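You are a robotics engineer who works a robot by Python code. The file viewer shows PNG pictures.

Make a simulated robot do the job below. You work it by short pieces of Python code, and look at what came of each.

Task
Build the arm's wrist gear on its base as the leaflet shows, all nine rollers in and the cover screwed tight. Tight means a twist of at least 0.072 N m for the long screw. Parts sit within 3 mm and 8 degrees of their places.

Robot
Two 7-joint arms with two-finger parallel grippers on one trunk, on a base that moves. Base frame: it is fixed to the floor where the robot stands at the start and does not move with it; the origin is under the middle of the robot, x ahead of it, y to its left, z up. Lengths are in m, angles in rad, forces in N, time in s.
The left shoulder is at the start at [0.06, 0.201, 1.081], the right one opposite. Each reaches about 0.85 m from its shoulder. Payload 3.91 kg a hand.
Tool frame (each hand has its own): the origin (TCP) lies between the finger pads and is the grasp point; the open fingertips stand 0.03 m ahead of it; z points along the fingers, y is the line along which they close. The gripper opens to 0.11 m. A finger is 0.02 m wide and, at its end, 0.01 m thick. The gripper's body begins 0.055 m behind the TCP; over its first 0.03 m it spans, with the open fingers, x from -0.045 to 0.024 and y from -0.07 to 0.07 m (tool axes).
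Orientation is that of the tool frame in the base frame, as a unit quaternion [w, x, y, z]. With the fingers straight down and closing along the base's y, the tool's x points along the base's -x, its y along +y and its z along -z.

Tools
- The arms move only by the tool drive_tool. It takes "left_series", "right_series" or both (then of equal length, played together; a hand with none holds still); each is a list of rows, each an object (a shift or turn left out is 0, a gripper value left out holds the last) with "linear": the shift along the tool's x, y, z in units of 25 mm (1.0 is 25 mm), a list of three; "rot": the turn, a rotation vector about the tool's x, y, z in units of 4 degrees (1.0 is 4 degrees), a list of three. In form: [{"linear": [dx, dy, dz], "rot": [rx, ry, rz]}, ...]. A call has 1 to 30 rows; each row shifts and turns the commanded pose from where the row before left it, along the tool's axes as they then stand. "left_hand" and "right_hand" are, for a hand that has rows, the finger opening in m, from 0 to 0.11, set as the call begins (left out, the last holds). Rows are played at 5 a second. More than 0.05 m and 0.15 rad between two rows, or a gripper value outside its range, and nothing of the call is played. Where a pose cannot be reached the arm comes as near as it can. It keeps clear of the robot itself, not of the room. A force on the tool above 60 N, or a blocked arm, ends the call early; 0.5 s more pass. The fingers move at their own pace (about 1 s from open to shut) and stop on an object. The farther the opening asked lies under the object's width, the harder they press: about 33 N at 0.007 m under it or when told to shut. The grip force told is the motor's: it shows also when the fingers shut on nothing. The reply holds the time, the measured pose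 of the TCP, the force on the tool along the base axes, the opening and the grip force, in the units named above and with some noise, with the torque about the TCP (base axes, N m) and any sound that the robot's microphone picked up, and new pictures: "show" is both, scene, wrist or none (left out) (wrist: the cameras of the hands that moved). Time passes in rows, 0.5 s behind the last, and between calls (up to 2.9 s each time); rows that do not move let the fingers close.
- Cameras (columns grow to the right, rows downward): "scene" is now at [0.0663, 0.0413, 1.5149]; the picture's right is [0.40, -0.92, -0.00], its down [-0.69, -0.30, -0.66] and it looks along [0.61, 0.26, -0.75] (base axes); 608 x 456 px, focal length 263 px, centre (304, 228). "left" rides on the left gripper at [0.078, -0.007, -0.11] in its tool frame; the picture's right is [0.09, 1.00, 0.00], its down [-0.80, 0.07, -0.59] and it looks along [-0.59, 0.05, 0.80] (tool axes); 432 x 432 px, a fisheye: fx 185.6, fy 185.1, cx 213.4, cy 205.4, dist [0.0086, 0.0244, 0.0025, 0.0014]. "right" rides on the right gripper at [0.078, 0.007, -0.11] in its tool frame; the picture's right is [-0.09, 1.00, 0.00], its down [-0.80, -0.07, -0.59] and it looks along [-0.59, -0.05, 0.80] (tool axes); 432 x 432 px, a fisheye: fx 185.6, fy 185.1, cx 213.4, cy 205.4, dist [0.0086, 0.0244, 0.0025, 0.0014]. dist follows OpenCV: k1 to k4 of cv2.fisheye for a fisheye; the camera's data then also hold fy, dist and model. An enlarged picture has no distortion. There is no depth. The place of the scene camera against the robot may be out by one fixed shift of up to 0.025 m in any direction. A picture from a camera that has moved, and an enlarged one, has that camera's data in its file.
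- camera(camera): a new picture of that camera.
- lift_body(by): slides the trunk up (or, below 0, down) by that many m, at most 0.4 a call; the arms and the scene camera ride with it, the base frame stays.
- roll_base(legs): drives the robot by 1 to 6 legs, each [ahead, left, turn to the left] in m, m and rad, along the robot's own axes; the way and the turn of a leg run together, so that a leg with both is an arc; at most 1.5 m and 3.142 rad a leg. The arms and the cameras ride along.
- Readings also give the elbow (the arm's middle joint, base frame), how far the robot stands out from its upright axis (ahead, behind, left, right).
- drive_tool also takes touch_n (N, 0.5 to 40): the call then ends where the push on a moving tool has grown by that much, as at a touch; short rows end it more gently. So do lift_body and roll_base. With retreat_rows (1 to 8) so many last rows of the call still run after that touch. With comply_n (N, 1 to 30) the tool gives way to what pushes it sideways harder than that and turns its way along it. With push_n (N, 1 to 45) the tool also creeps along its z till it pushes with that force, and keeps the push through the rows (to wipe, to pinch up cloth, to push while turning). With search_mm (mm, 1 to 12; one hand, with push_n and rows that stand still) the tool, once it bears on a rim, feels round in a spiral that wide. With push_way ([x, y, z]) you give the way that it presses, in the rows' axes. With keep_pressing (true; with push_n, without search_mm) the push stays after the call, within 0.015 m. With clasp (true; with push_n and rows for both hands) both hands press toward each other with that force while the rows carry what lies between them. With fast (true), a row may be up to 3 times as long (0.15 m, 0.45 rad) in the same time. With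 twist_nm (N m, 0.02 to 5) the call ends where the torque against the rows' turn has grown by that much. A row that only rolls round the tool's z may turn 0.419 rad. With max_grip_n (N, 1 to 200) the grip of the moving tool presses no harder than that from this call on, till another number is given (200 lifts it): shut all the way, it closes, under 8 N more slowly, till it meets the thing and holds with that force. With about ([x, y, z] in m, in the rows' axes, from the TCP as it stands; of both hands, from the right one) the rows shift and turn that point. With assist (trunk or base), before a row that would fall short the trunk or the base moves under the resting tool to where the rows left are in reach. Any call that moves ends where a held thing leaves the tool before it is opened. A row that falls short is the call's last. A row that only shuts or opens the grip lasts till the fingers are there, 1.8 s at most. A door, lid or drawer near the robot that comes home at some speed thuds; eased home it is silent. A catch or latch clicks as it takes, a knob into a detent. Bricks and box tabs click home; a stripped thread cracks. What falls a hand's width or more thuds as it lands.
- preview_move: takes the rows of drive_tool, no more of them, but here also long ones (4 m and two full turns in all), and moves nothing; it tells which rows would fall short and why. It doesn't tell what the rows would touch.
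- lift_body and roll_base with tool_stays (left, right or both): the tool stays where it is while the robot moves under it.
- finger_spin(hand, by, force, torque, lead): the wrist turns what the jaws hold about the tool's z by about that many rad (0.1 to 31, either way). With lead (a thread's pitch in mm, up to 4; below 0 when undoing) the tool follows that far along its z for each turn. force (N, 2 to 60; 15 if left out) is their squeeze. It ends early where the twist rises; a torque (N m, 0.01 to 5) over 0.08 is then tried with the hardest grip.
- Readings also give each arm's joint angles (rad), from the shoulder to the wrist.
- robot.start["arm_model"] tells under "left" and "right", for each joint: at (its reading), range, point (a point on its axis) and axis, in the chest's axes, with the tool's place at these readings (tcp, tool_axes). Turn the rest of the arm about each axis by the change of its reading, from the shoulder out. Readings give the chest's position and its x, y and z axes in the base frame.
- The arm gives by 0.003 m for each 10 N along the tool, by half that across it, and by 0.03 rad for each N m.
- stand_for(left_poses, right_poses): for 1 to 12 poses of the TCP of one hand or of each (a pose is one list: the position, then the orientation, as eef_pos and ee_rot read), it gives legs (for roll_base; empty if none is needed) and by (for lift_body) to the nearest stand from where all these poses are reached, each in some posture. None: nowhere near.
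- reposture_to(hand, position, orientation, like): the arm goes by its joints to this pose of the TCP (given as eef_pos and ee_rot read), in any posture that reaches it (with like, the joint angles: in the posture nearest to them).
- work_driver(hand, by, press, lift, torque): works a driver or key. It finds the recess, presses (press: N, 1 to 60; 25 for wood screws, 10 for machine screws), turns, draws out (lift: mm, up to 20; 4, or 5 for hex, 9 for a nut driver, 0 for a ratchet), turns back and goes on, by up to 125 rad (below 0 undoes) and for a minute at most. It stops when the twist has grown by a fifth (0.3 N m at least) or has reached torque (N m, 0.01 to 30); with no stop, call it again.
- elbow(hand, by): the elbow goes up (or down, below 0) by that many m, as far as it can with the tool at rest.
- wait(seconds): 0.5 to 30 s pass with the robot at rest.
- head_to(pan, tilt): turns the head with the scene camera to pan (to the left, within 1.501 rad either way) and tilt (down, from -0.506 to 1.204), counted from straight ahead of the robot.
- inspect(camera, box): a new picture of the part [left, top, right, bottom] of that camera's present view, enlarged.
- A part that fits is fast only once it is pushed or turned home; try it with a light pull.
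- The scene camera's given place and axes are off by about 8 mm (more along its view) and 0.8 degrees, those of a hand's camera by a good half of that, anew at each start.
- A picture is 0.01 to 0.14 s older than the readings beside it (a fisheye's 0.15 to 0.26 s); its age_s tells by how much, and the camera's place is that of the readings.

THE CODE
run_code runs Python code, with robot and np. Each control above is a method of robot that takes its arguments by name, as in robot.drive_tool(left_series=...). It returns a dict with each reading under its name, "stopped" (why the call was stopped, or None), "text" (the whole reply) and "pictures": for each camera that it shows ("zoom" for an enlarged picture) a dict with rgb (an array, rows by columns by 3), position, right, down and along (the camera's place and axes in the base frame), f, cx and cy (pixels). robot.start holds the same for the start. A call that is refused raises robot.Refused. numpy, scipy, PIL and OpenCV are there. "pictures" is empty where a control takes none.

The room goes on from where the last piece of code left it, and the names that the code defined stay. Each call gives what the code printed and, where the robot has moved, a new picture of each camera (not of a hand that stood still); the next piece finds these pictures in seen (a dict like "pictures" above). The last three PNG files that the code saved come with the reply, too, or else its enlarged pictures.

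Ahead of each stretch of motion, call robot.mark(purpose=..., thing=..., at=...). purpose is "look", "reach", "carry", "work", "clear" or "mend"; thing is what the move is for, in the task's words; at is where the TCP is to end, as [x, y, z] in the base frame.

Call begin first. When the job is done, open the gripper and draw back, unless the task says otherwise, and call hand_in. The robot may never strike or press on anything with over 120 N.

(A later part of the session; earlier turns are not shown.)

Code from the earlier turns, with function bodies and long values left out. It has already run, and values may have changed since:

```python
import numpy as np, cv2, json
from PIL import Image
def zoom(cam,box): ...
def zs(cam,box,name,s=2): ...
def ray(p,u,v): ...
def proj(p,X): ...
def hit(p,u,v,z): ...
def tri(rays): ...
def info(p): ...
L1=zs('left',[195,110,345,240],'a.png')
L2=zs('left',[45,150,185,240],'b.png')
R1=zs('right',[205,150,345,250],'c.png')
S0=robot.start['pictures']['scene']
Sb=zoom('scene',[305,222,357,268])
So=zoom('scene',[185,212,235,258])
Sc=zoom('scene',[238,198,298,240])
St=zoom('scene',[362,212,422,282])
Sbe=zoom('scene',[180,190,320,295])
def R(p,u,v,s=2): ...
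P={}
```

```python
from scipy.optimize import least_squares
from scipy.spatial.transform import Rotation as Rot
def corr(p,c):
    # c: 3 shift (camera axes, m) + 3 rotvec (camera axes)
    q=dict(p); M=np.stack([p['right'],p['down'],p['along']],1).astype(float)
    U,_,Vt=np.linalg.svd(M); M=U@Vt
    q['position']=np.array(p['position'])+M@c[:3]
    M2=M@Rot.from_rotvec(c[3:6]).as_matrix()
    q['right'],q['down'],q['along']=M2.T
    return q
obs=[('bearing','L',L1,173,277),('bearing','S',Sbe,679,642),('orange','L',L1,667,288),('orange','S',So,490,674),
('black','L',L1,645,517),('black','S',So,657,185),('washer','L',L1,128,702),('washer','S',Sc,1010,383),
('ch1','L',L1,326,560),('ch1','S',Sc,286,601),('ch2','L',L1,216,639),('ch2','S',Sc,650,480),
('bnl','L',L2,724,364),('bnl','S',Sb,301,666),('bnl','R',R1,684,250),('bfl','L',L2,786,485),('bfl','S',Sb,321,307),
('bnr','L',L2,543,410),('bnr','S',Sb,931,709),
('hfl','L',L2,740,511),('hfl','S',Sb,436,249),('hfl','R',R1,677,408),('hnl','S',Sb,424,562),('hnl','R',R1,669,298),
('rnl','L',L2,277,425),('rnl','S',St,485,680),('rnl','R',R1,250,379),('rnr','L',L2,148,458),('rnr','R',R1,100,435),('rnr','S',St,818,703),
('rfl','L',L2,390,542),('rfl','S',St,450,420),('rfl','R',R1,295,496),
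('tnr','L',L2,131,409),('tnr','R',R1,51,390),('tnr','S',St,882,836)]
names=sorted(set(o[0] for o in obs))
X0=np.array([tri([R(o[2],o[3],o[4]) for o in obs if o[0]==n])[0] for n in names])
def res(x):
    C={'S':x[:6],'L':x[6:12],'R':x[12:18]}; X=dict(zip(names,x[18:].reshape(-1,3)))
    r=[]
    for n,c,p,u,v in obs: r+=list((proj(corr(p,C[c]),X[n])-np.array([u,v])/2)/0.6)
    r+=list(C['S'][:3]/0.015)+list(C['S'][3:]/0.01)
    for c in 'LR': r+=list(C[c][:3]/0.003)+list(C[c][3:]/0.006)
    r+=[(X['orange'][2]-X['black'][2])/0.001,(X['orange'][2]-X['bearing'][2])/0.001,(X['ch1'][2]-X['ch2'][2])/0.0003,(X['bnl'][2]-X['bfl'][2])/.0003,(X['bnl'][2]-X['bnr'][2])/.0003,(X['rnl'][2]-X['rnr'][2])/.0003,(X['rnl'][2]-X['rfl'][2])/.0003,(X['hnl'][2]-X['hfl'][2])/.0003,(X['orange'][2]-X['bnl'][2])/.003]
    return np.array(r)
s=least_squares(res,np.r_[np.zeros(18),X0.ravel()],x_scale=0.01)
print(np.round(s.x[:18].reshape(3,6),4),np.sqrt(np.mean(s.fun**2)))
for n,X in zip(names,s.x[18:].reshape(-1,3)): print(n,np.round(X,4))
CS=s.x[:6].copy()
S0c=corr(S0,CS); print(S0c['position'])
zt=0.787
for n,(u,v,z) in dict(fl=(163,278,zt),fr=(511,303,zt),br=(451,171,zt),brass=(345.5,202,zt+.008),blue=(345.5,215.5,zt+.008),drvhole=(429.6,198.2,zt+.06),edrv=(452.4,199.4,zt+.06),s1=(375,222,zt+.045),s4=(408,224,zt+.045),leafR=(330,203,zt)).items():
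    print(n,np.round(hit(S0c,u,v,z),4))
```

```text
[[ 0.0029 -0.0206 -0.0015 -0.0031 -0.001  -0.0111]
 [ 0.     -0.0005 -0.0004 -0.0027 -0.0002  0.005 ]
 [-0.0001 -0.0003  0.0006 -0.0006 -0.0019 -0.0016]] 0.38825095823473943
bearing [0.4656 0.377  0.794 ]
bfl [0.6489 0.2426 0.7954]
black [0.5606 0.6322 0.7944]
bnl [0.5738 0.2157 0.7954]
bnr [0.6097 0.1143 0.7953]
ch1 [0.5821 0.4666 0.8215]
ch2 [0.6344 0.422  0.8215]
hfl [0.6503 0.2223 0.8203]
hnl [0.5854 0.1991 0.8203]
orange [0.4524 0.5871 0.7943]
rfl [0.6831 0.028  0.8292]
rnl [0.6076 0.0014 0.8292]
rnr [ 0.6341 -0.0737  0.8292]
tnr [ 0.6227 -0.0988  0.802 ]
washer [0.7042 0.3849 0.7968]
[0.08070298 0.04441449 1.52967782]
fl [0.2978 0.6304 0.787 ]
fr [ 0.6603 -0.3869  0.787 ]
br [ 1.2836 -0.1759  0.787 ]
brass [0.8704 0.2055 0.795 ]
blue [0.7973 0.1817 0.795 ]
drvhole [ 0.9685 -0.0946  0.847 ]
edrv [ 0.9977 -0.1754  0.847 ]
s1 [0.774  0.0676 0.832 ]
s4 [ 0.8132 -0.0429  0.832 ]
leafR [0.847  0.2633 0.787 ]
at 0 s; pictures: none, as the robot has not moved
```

```python
import time
AM=robot.start['arm_model']
def fk(side,q,full=False):
    m=AM[side]; T=np.eye(4); pts=[];axs=[]
    for i in range(7):
        a=np.array(m['axis'][i]);a=a/np.linalg.norm(a);p=np.array(m['point'][i])
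        pts.append(T[:3,:3]@p+T[:3,3]);axs.append(T[:3,:3]@a)
        Rm=Rot.from_rotvec(a*(q[i]-m['at'][i])).as_matrix()
        Ti=np.eye(4);Ti[:3,:3]=Rm;Ti[:3,3]=p-Rm@p;T=T@Ti
    pos=T[:3,:3]@np.array(m['tcp'])+T[:3,3]; Rm=T[:3,:3]@np.array(m['tool_axes']).T
    return (pos,Rm,np.array(pts),np.array(axs)) if full else (pos,Rm)
def ik(side,pos,Rm,q0=None,it=150):
    m=AM[side]; rg=np.array(m['range']); q=np.array(m['at'] if q0 is None else q0,float)
    for _ in range(it):
        p,Rc,pts,axs=fk(side,q,True)
        e=np.r_[pos-p,0.3*Rot.from_matrix(Rm@Rc.T).as_rotvec()]
        if np.linalg.norm(e)<1e-4: break
        J=np.vstack([np.cross(axs,p-pts).T,0.3*axs.T])
        dq=J.T@np.linalg.solve(J@J.T+1e-4*np.eye(6),e); dq*=min(1,0.15/np.abs(dq).max())
        q=np.clip(q+dq,rg[:,0]+.03,rg[:,1]-.03)
    return q,np.linalg.norm(e)
def Rdown(yaw):  # yaw=0: tool x=-X, y=+Y
    return Rot.from_euler('z',yaw).as_matrix()@np.diag([-1.,1,-1])
TH=0.343; U=np.array([np.cos(TH),np.sin(TH),0]); V=np.array([-np.sin(TH),np.cos(TH),0])
def uv(X): return np.array([X[0]*U[0]+X[1]*U[1],X[0]*V[0]+X[1]*V[1]])
T={'left':dict(gear=(.652,-.044,.87),washer=(.793,.126,.82),cover=(.745,.22,.85),bearing=(.565,.198,.82),orange=(.6235,.40,.82),black=(.74,.407,.82),brass=(.889,-.099,.82),rol=(.573,-.283,.85)),
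 'right':dict(gear=(.652,-.044,.87),gearhi=(.69,-.01,1.08),brass=(.889,-.099,.82),brasshi=(.889,-.099,.92),rol=(.573,-.283,.85),screw=(.752,-.2,1.02),drv=(.88,-.415,1.0),edrv=(.88,-.5,1.0),edrvhi=(.88,-.5,1.1))}
for u0,v0,dz in [(.27,-.06,0),(.3,-.08,0),(.3,-.12,0)]:
    print('stand',u0,v0,dz)
    for side in T:
        for n,(u,v,z) in T[side].items():
            q,e=ik(side,np.array([u-u0,v-v0,z-1.081-dz]),Rdown(0))
            print('  ',side,n,np.round(q,2),round(e,4),np.round(fk(side,q,True)[2][3],2))
```

```text
stand 0.27 -0.06 0
   left gear [-0.51  0.86 -0.03  1.92 -0.52  0.6   0.96] 0.0 [0.28 0.16 0.25]
   left washer [-0.05  0.97 -0.1   1.53 -0.43  0.69  0.34] 0.0 [0.34 0.25 0.19]
   left cover [ 0.11  0.76 -0.13  1.72 -0.43  0.65  0.15] 0.0 [0.29 0.31 0.22]
   left bearing [-0.09  0.68 -0.44  2.36 -0.76  0.1   0.51] 0.0 [0.27 0.27 0.25]
   left orange [ 0.59  0.63 -0.18  1.83 -0.34  0.48 -0.44] 0.0 [0.22 0.4  0.22]
   left black [ 0.5   0.82 -0.13  1.42 -0.3   0.73 -0.37] 0.0001 [0.28 0.39 0.18]
   left brass [-0.35  1.47  0.01  0.68 -0.37  1.15  0.53] 0.0 [0.37 0.1  0.07]
   left rol [-0.93  1.25  0.12  1.43 -0.43  0.81  1.33] 0.0 [ 0.25 -0.    0.19]
   right gear [-0.29  0.94  0.35  1.85 -0.88  0.79  1.29] 0.0 [ 0.32 -0.2   0.21]
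   right gearhi [-0.35  0.73  0.56  1.45 -0.61  1.38  1.06] 0.0 [ 0.27 -0.22  0.26]
   right brass [-0.08  1.36  0.37  0.89 -0.8   1.13  0.61] 0.0 [ 0.39 -0.2   0.08]
   right brasshi [-0.12  1.2   0.42  0.9  -0.75  1.3   0.6 ] 0.0 [ 0.37 -0.21  0.13]
   right rol [ 0.23  0.56  0.13  2.36 -1.19  0.45  1.02] 0.0 [ 0.23 -0.34  0.26]
   right screw [ 0.09  0.6   0.48  1.61 -0.64  1.2   0.64] 0.0 [ 0.25 -0.31  0.26]
   right drv [ 0.35  0.88  0.41  0.9  -0.67  1.42  0.02] 0.0001 [ 0.3  -0.36  0.17]
   right edrv [ 0.44  0.94  0.39  0.67 -0.65  1.5  -0.19] 0.0 [ 0.3  -0.38  0.15]
   right edrvhi [ 0.33  0.95  0.39  0.33 -0.68  1.8  -0.29] 0.0 [ 0.32 -0.35  0.15]
stand 0.3 -0.08 0
   left gear [-0.52  0.8  -0.05  2.05 -0.56  0.53  1.  ] 0.0 [0.27 0.17 0.26]
   left washer [-0.03  0.91 -0.12  1.66 -0.45  0.61  0.33] 0.0 [0.32 0.26 0.2 ]
   left cover [ 0.15  0.7  -0.15  1.82 -0.45  0.59  0.11] 0.0 [0.27 0.32 0.23]
   left bearing [-0.07  0.66 -0.55  2.43 -0.83 -0.    0.47] 0.0 [0.27 0.28 0.26]
   left orange [ 0.67  0.59 -0.18  1.86 -0.31  0.46 -0.55] 0.0001 [0.21 0.41 0.22]
   left black [ 0.56  0.78 -0.13  1.48 -0.29  0.7  -0.44] 0.0001 [0.26 0.4  0.18]
   left brass [-0.34  1.34 -0.    0.96 -0.39  1.    0.57] 0.0 [0.37 0.12 0.11]
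   left rol [-0.96  1.19  0.12  1.58 -0.45  0.73  1.41] 0.0 [0.24 0.   0.21]
   right gear [-0.37  0.95  0.35  1.9  -0.89  0.77  1.4 ] 0.0 [ 0.31 -0.18  0.22]
   right gearhi [-0.4   0.72  0.58  1.5  -0.59  1.36  1.14] 0.0 [ 0.26 -0.21  0.27]
   right brass [-0.1   1.31  0.36  1.04 -0.82  1.07  0.72] 0.0 [ 0.38 -0.2   0.09]
   right brasshi [-0.14  1.15  0.42  1.05 -0.76  1.24  0.7 ] 0.0 [ 0.36 -0.21  0.15]
   right rol [ 0.12  0.57  0.08  2.47 -1.35  0.4   1.28] 0.0 [ 0.24 -0.32  0.26]
   right screw [ 0.05  0.56  0.49  1.71 -0.63  1.17  0.72] 0.0 [ 0.24 -0.31  0.27]
   right drv [ 0.37  0.78  0.41  1.11 -0.65  1.33  0.1 ] 0.0 [ 0.28 -0.37  0.2 ]
   right edrv [ 0.48  0.81  0.39  0.94 -0.63  1.39 -0.1 ] 0.0 [ 0.27 -0.39  0.18]
   right edrvhi [ 0.39  0.76  0.41  0.72 -0.63  1.65 -0.16] 0.0 [ 0.27 -0.37  0.2 ]
stand 0.3 -0.12 0
   left gear [-0.44  0.74 -0.08  2.12 -0.59  0.49  0.93] 0.0 [0.26 0.19 0.27]
   left washer [ 0.05  0.88 -0.13  1.65 -0.44  0.62  0.23] 0.0 [0.32 0.29 0.2 ]
   left cover [ 0.24  0.69 -0.15  1.77 -0.42  0.61 -0.01] 0.0 [0.27 0.34 0.23]
   left bearing [ 0.15  0.59 -0.47  2.37 -0.75  0.07  0.22] 0.0 [0.24 0.32 0.26]
   left orange [ 0.75  0.62 -0.17  1.74 -0.25  0.53 -0.68] 0.0001 [0.2  0.42 0.21]
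   left black [ 0.63  0.81 -0.13  1.36 -0.25  0.76 -0.54] 0.0 [0.26 0.42 0.17]
   left brass [-0.28  1.28 -0.02  1.04 -0.39  0.96  0.53] 0.0 [0.37 0.15 0.12]
   left rol [-0.92  1.12  0.1   1.72 -0.47  0.65  1.4 ] 0.0001 [0.24 0.02 0.22]
   right gear [-0.44  1.02  0.37  1.8  -0.86  0.81  1.42] 0.0 [ 0.32 -0.15  0.21]
   right gearhi [-0.49  0.81  0.57  1.39 -0.61  1.39  1.18] 0.0 [ 0.27 -0.17  0.26]
   right brass [-0.18  1.38  0.38  0.95 -0.81  1.11  0.75] 0.0 [ 0.38 -0.17  0.08]
   right brasshi [-0.22  1.21  0.42  0.95 -0.76  1.27  0.73] 0.0 [ 0.37 -0.18  0.14]
   right rol [-0.04  0.63  0.1   2.46 -1.34  0.42  1.44] 0.0001 [ 0.26 -0.29  0.26]
   right screw [-0.04  0.62  0.5   1.67 -0.64  1.18  0.81] 0.0 [ 0.25 -0.29  0.26]
   right drv [ 0.31  0.78  0.42  1.16 -0.66  1.32  0.19] 0.0 [ 0.28 -0.35  0.2 ]
   right edrv [ 0.43  0.79  0.4   1.03 -0.64  1.36 -0.01] 0.0 [ 0.28 -0.38  0.19]
   right edrvhi [ 0.35  0.73  0.42  0.83 -0.63  1.61 -0.06] 0.0 [ 0.27 -0.36  0.21]
at 0 s; pictures: none, as the robot has not moved
```

```python
A=zs('left',[60,0,260,130],'a.png')
B=zs('scene',[150,260,530,456],'b.png')
L0=robot.start['pictures']['left']; R0=robot.start['pictures']['right']
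for z in (0.1,0.2,0.3):
    print(z,[np.round(hit(L0,u,v,z),3) for u,v in [(102,50),(150,60),(196,50)]],[np.round(hit(R0,u,v,z),3) for u,v in [(182,55),(228,62),(272,50)]])
for (u,v) in [(228,343),(412,358),(435,360)]: print(uv(hit(S0c,u,v,0)))
```

```text
0.1 [array([ 0.149, -0.303,  0.1  ]), array([ 0.236, -0.015,  0.1  ]), array([0.182, 0.227, 0.1  ])] [array([ 0.151, -0.231,  0.1  ]), array([0.219, 0.016, 0.1  ]), array([0.149, 0.267, 0.1  ])]
0.2 [array([ 0.17 , -0.243,  0.2  ]), array([0.249, 0.018, 0.2  ]), array([0.201, 0.237, 0.2  ])] [array([ 0.169, -0.217,  0.2  ]), array([0.232, 0.007, 0.2  ]), array([0.168, 0.237, 0.2  ])]
0.3 [array([ 0.192, -0.183,  0.3  ]), array([0.263, 0.051, 0.3  ]), array([0.219, 0.247, 0.3  ])] [array([ 0.188, -0.204,  0.3  ]), array([ 0.244, -0.001,  0.3  ]), array([0.187, 0.206, 0.3  ])]
[0.54552271 0.46449934]
[ 0.54562503 -0.54625356]
[ 0.54500132 -0.66806907]
at 0 s; pictures: a.png, b.png
```

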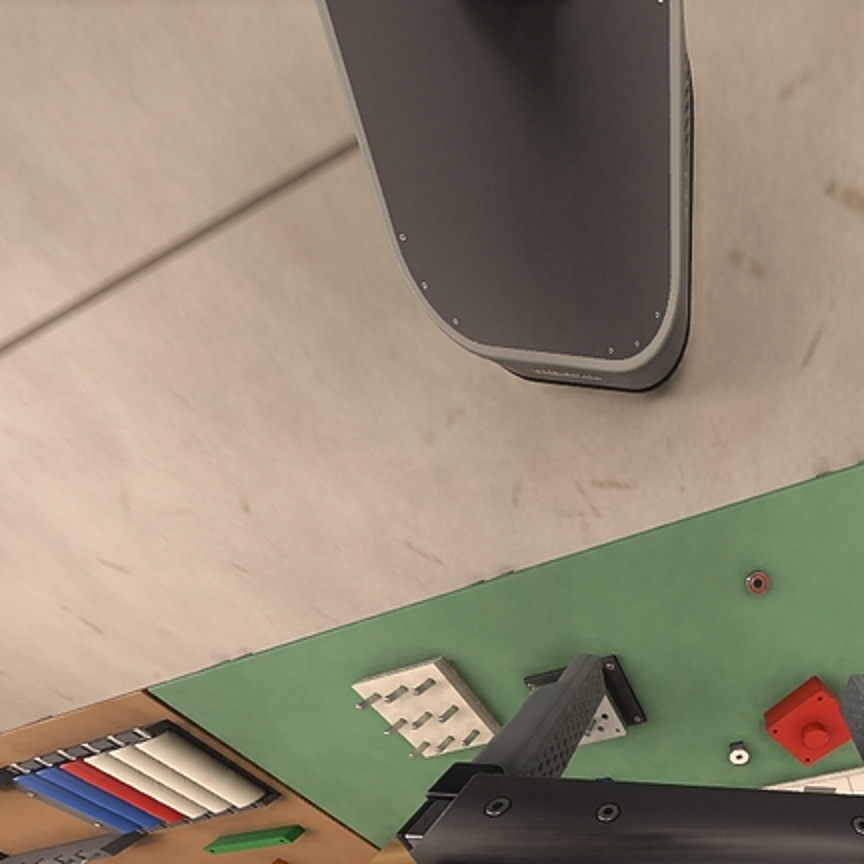

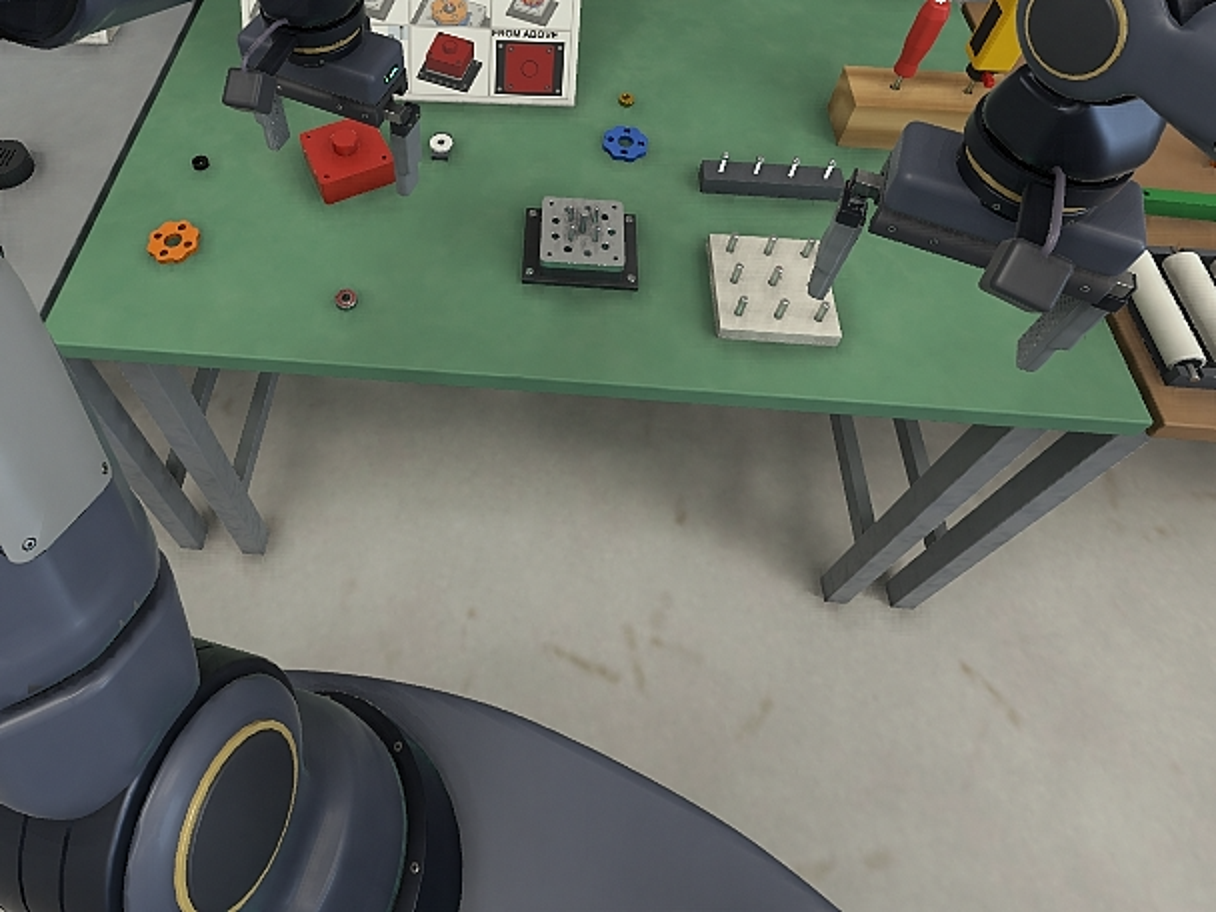

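```python
LOG=[]
def rep(r,side=None):
    LOG.append({k:v for k,v in r.items() if k!='pictures'})
    print(r['text'] if side is None else '\n'.join(l for l in r['text'].split('\n') if not l.startswith(('left' if side=='right' else 'right','trunk','stands','chest','head','robot'))))
    return r
# keep more sharp views from the first stand
S_first={n:zoom('scene',b) for n,b in dict(base=[306,226,356,264],brass=[325,187,365,217],blue=[325,200,365,230],drv=[405,160,475,215],scr=[362,212,416,240]).items()}
robot.mark(purpose='reach',thing='brass cam',at=[0.72,0.09,1.119])
r=rep(robot.roll_base(legs=[[0.277,-0.024,0.343]]))
r=rep(robot.head_to(pan=0.0,tilt=0.95))
```

```text
t: 2.3
left_eef_pos: [0.5876, 0.5008, 1.0502]
left_ee_rot: [-0.001, -0.174, 0.985, -0.001]
left_ft_force: [0.0, 0.2, 0.8]
left_torque: [0.0, 0.0, 0.01]
left_grip_width: 0.1101
left_gripper_force: 0.3
left_joint angles: [0.117, 0.325, -0.077, 1.6, -0.347, 1.173, -0.059]
left_elbow: [0.3206, 0.385, 1.3797]
right_eef_pos: [0.7154, 0.0952, 1.1199]
right_ee_rot: [-0.001, -0.173, 0.985, 0.0]
right_ft_force: [0.1, 0.2, 0.1]
right_torque: [0.0, 0.02, 0.0]
right_grip_width: 0.1101
right_gripper_force: 0.0
right_joint angles: [-0.066, 0.461, 0.569, 1.559, -0.532, 1.431, 0.752]
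right_elbow: [0.5753, -0.1834, 1.3686]
trunk travel left (down, up): [-0.525, 0.065]
robot x, y, heading: [0.278, 0.0225, 0.35]
stands out: [0.502, 0.287, 0.411, 0.373]
chest position: [0.2774, 0.0259, 1.0819]
chest axes: [[0.9398, 0.3417, -0.0022], [-0.3417, 0.9398, -0.0005], [0.0019, 0.0012, 1.0]]
head pan, tilt: [0.41, 0.845]
t: 3.6
left_eef_pos: [0.5871, 0.5005, 1.0505]
left_ee_rot: [-0.001, -0.174, 0.985, 0.0]
left_ft_force: [-0.6, 0.4, -0.1]
left_torque: [-0.02, 0.01, -0.05]
left_grip_width: 0.1101
left_gripper_force: 0.0
left_joint angles: [0.117, 0.325, -0.077, 1.6, -0.347, 1.171, -0.059]
left_elbow: [0.3185, 0.3846, 1.3772]
right_eef_pos: [0.7152, 0.0951, 1.1191]
right_ee_rot: [-0.001, -0.173, 0.985, 0.0]
right_ft_force: [-0.4, 0.2, 0.6]
right_torque: [0.0, 0.04, -0.02]
right_grip_width: 0.1101
right_gripper_force: 0.0
right_joint angles: [-0.066, 0.461, 0.569, 1.559, -0.532, 1.429, 0.752]
right_elbow: [0.574, -0.1823, 1.3683]
trunk travel left (down, up): [-0.525, 0.065]
robot x, y, heading: [0.2778, 0.0225, 0.35]
stands out: [0.501, 0.287, 0.411, 0.373]
chest position: [0.2769, 0.0257, 1.0819]
chest axes: [[0.9398, 0.3416, -0.0018], [-0.3416, 0.9398, -0.0005], [0.0016, 0.001, 1.0]]
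head pan, tilt: [0.0, 0.951]
at 4 s; pictures: scene, right, left, 027_zoom.png, 028_zoom.png, 029_zoom.png
```

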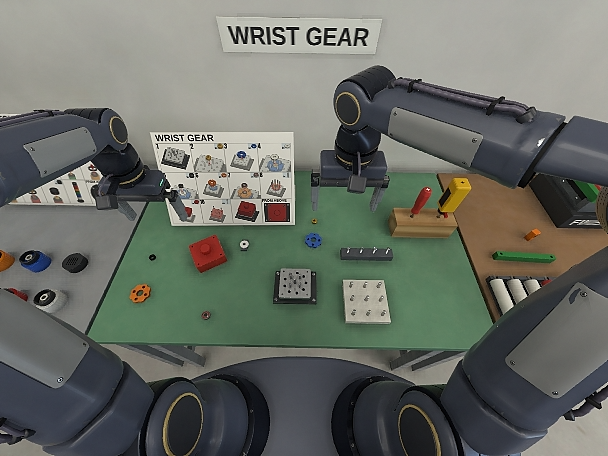

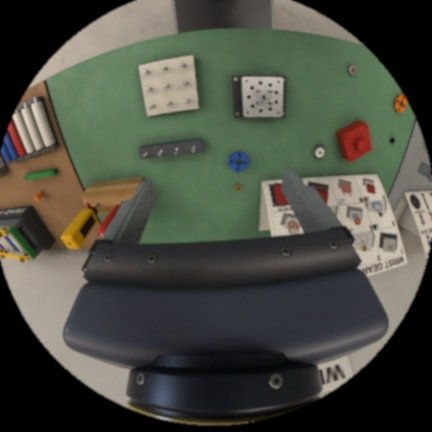

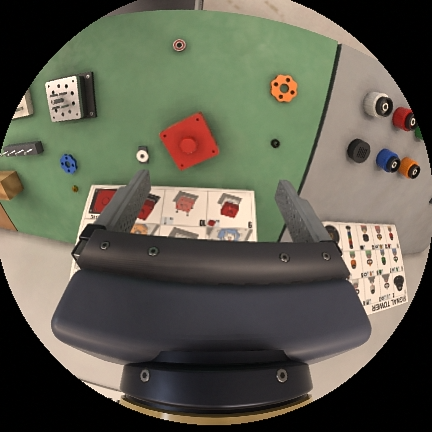

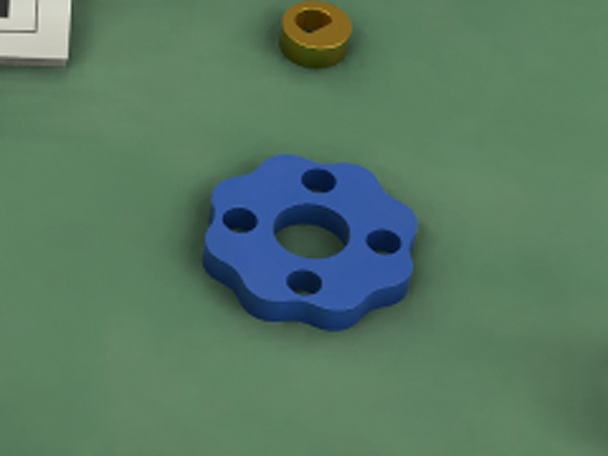

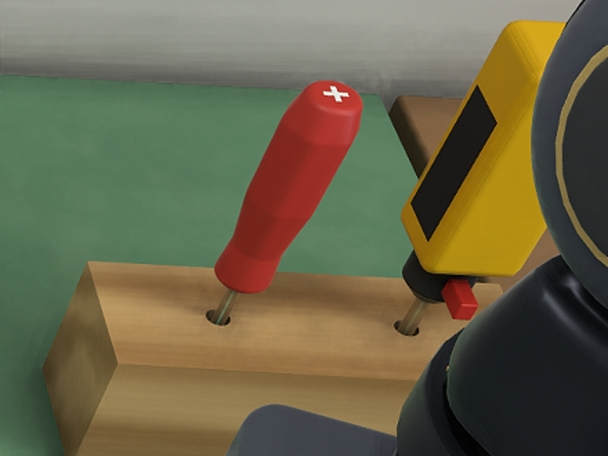

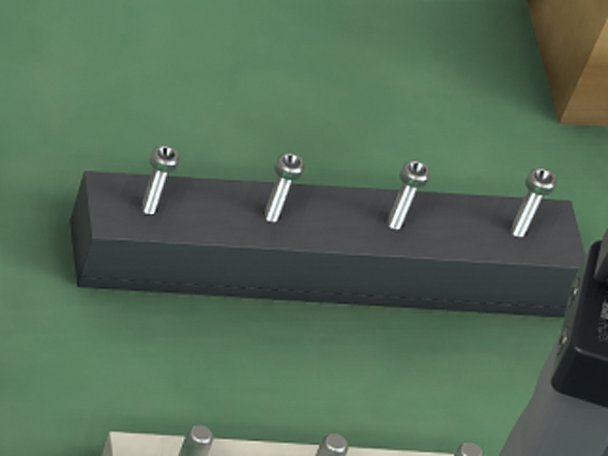

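```python
z=zs('scene',[150,130,230,185],'a.png')
z=zs('scene',[160,168,236,226],'b.png')
z=zs('scene',[222,140,298,200],'c.png')
```

```text
at 4 s; pictures: a.png, b.png, c.png
```

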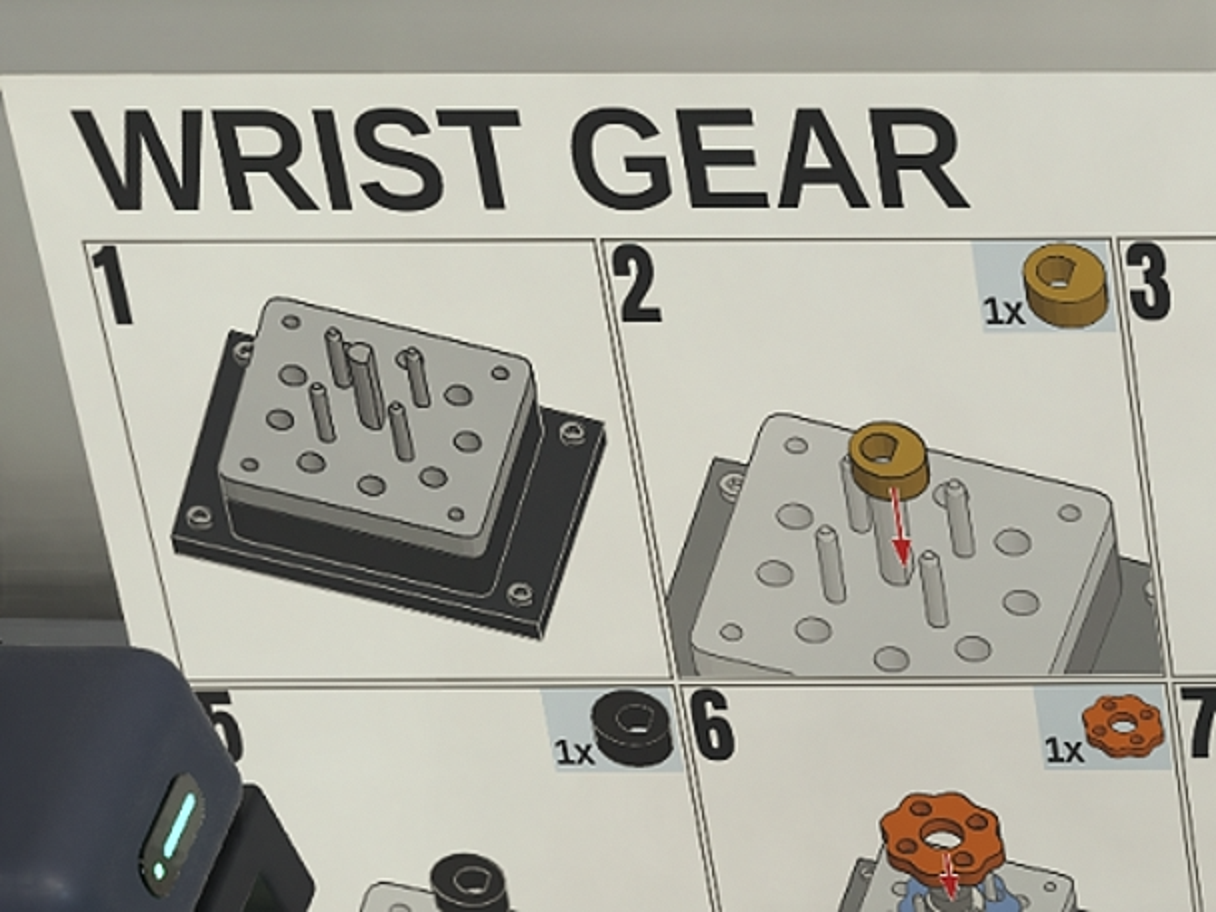

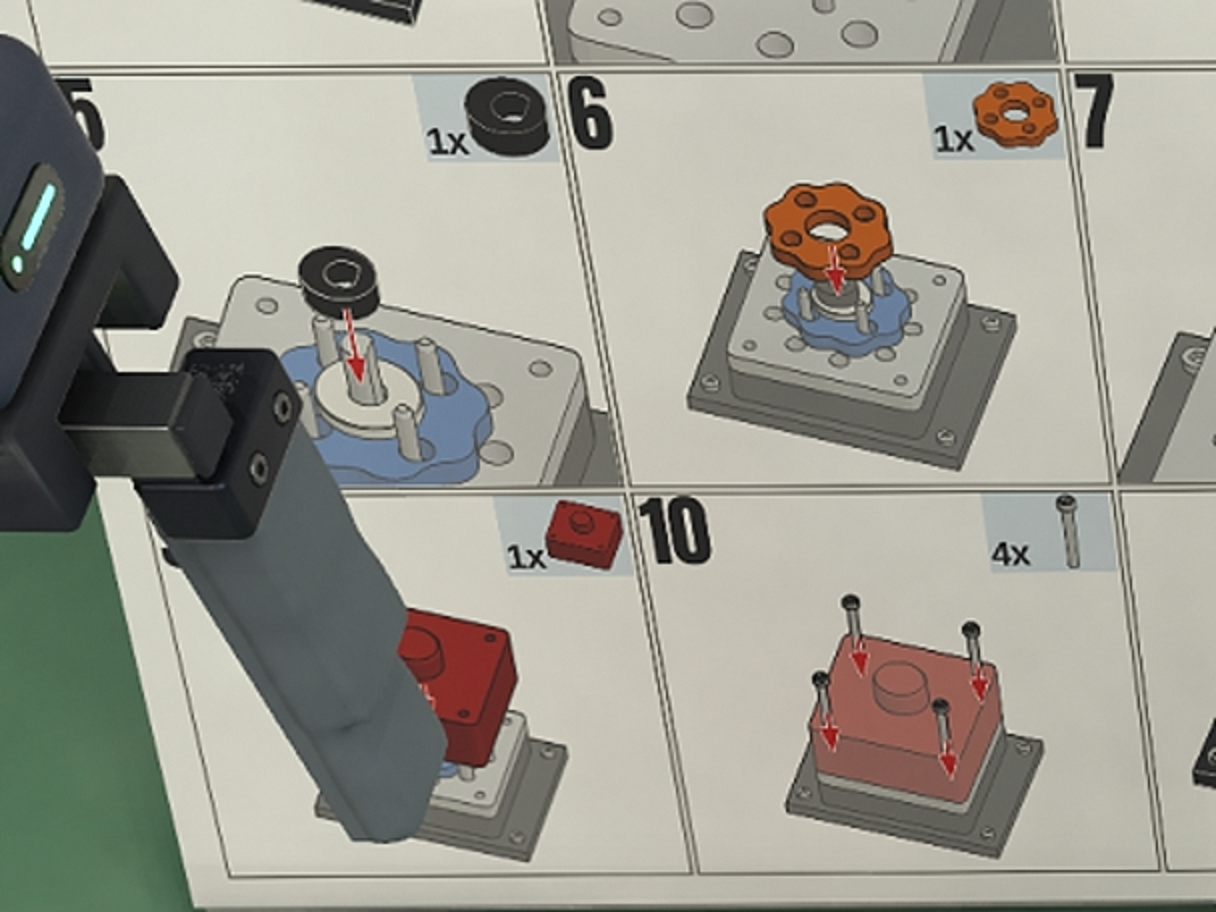

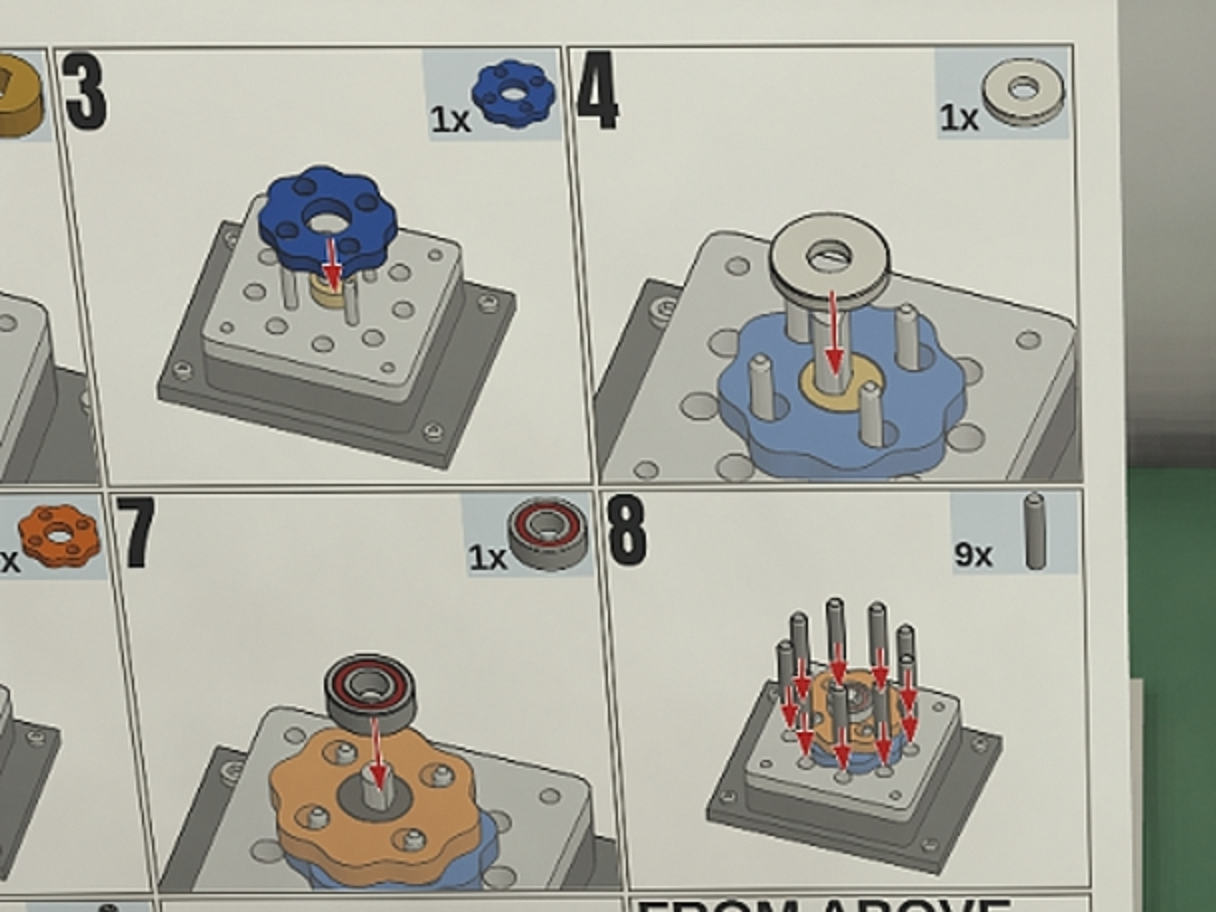

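```python
from scipy.ndimage import map_coordinates, gaussian_filter
CAL={'scene':CS.copy(),'left':np.zeros(6),'right':np.zeros(6)}
PICS={}
STATION={'scene':1,'left':1,'right':1}
def W(u,v,z): return u*U+v*V+np.array([0,0,z])
def T3(X): X=np.asarray(X); return np.stack([X@U,X@V,X[...,2]],-1)
def cp(p): return corr(p,CAL[p['cam']]) if 'cam' in p else p
def full(cam):
    p=robot.camera(camera=cam)['pictures'][cam]; p=dict(p); p['cam']=cam; return p
CUR={}
def shot(name,cam,X,half,refresh=False):
    if refresh or cam not in CUR: CUR[cam]=full(cam)
    c=proj(cp(CUR[cam]),X); Wd,H=(608,456) if cam=='scene' else (432,432)
    hx=half*(4/3 if cam=='scene' else 1)
    box=[max(0,c[0]-hx),max(0,c[1]-half),min(Wd,c[0]+hx),min(H,c[1]+half)]
    p=dict(zoom(cam,[int(round(b)) for b in box])); p['cam']=cam; p['st']=STATION[cam]; p['name']=name
    PICS[name]=p; return p
def samp(img,px,order=1):
    # px in edge-origin continuous coordinates
    return np.stack([map_coordinates(img[...,k].astype(float),[px[...,1]-.5,px[...,0]-.5],order=order,mode='constant') for k in range(3)],-1)
def rect(p,c,half,n=600,gamma=1.0,grid=0.01,marks=()):
    # c=(u,v,z): top view, u up, v left
    t=(np.arange(n)+.5)/n*2*half-half
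    uu,vv=np.meshgrid(c[0]-t,c[1]-t,indexing='ij')
    X=uu[...,None]*U+vv[...,None]*V+np.array([0,0,c[2]])
    im=np.clip(samp(p['rgb'],proj(cp(p),X),3),0,255)
    im=np.ascontiguousarray((255*(im/255)**gamma).astype(np.uint8))
    k=n/2/half
    if grid:
        for g in np.arange(np.ceil((c[0]-half)/grid),np.floor((c[0]+half)/grid)+1)*grid:
            y=int(round((c[0]+half-g)*k)); cv2.line(im,(0,y),(10,y),(255,255,0),1); cv2.putText(im,'%d'%round(g*1000),(11,y+4),0,0.38,(255,255,0),1)
        for g in np.arange(np.ceil((c[1]-half)/grid),np.floor((c[1]+half)/grid)+1)*grid:
            x=int(round((c[1]+half-g)*k)); cv2.line(im,(x,0),(x,10),(255,255,0),1); cv2.putText(im,'%d'%round(g*1000),(x-12,22),0,0.38,(255,255,0),1)
    for (u,v,r) in marks:
        cv2.circle(im,(int(((c[1]+half-v)*k-.5)*16),int(((c[0]+half-u)*k-.5)*16)),max(8,int(r*k*16)),(255,0,255),1,cv2.LINE_AA,4)
    return im
def save(ims,name,cols=None):
    if not isinstance(ims,(list,tuple)): ims=[ims]
    ims=list(ims); cols=cols or len(ims)
    h=max(i.shape[0] for i in ims); w=max(i.shape[1] for i in ims)
    out=np.zeros((h*((len(ims)+cols-1)//cols),w*cols,3),np.uint8)
    for k,i in enumerate(ims): out[k//cols*h:k//cols*h+i.shape[0],k%cols*w:k%cols*w+i.shape[1]]=i
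    Image.fromarray(out).save(name)
def up(p,s=2,gamma=1.):
    im=cv2.resize(p['rgb'],None,fx=s,fy=s,interpolation=cv2.INTER_CUBIC)
    return (255*(im/255.)**gamma).astype(np.uint8)
G0=(.652,-.044,.8203)
a=shot('S1_base','scene',W(*G0),25); b=shot('R1_base','right',W(*G0),30); c=shot('L1_base','left',W(*G0),30)
save([rect(p,G0,.06) for p in (a,b,c)],'a.png')
save([up(a,1.9),up(b)],'b.png')
save([up(c)],'c.png')
```

```text
at 4 s; pictures: a.png, c.png
```

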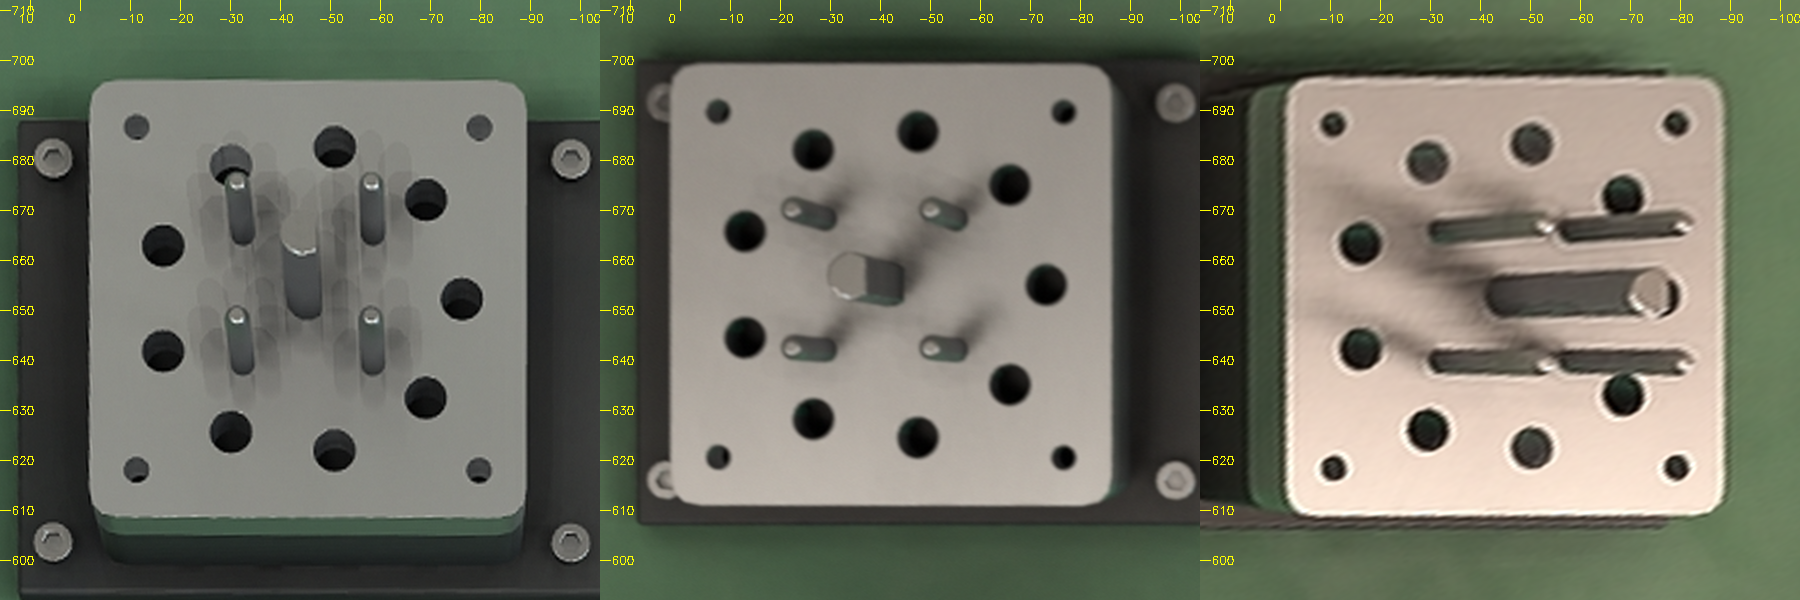

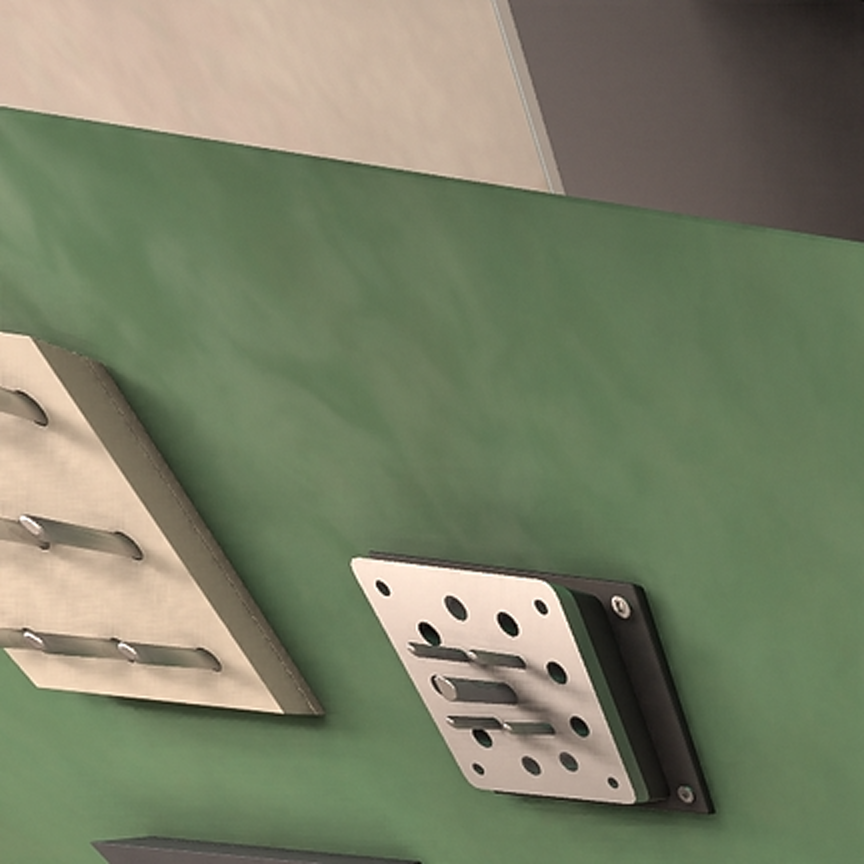

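```python
IT=dict(brass=(.889,-.099,.7945),blue=(.812,-.097,.7945),washer=(.7926,.1257,.797),cover=(.745,.22,.8215),bearing=(.565,.198,.794),orange=(.6235,.40,.7945),black=(.7406,.407,.7945),tray=(.613,-.243,.829),screws=(.752,-.255,.832))
HS=dict(brass=.018,blue=.04,washer=.02,cover=.065,bearing=.018,orange=.04,black=.018,tray=.065,screws=.08)
def auto(name,cam,c,half):
    if cam not in CUR: CUR[cam]=full(cam)
    p=cp(CUR[cam]); pts=np.array([W(c[0]+a*half,c[1]+b*half,c[2]) for a in(-1,1) for b in(-1,1)])
    px=proj(p,pts); h=np.abs(px-proj(p,W(*c))).max()
    return shot(name,cam,W(*c),max(h,16))
ims=[]
for n in ['brass','blue','washer','cover']:
    for cam in ['scene','right','left']:
        p=auto(cam[0].upper()+'1_'+n,cam,IT[n],HS[n]); ims.append(rect(p,IT[n],HS[n],400))
save(ims,'a.png',3)
ims=[]
for n in ['bearing','orange','black','tray']:
    for cam in ['scene','right','left']:
        p=auto(cam[0].upper()+'1_'+n,cam,IT[n],HS[n]); ims.append(rect(p,IT[n],HS[n],400,gamma=.5 if n=='black' else 1))
save(ims,'b.png',3)
ims=[]
for cam in ['scene','right','left']:
    p=auto(cam[0].upper()+'1_screws',cam,IT['screws'],.08); ims.append(rect(p,IT['screws'],.08,600))
save(ims,'c.png',3)
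```

```text
at 4 s; pictures: a.png, b.png, c.png
```

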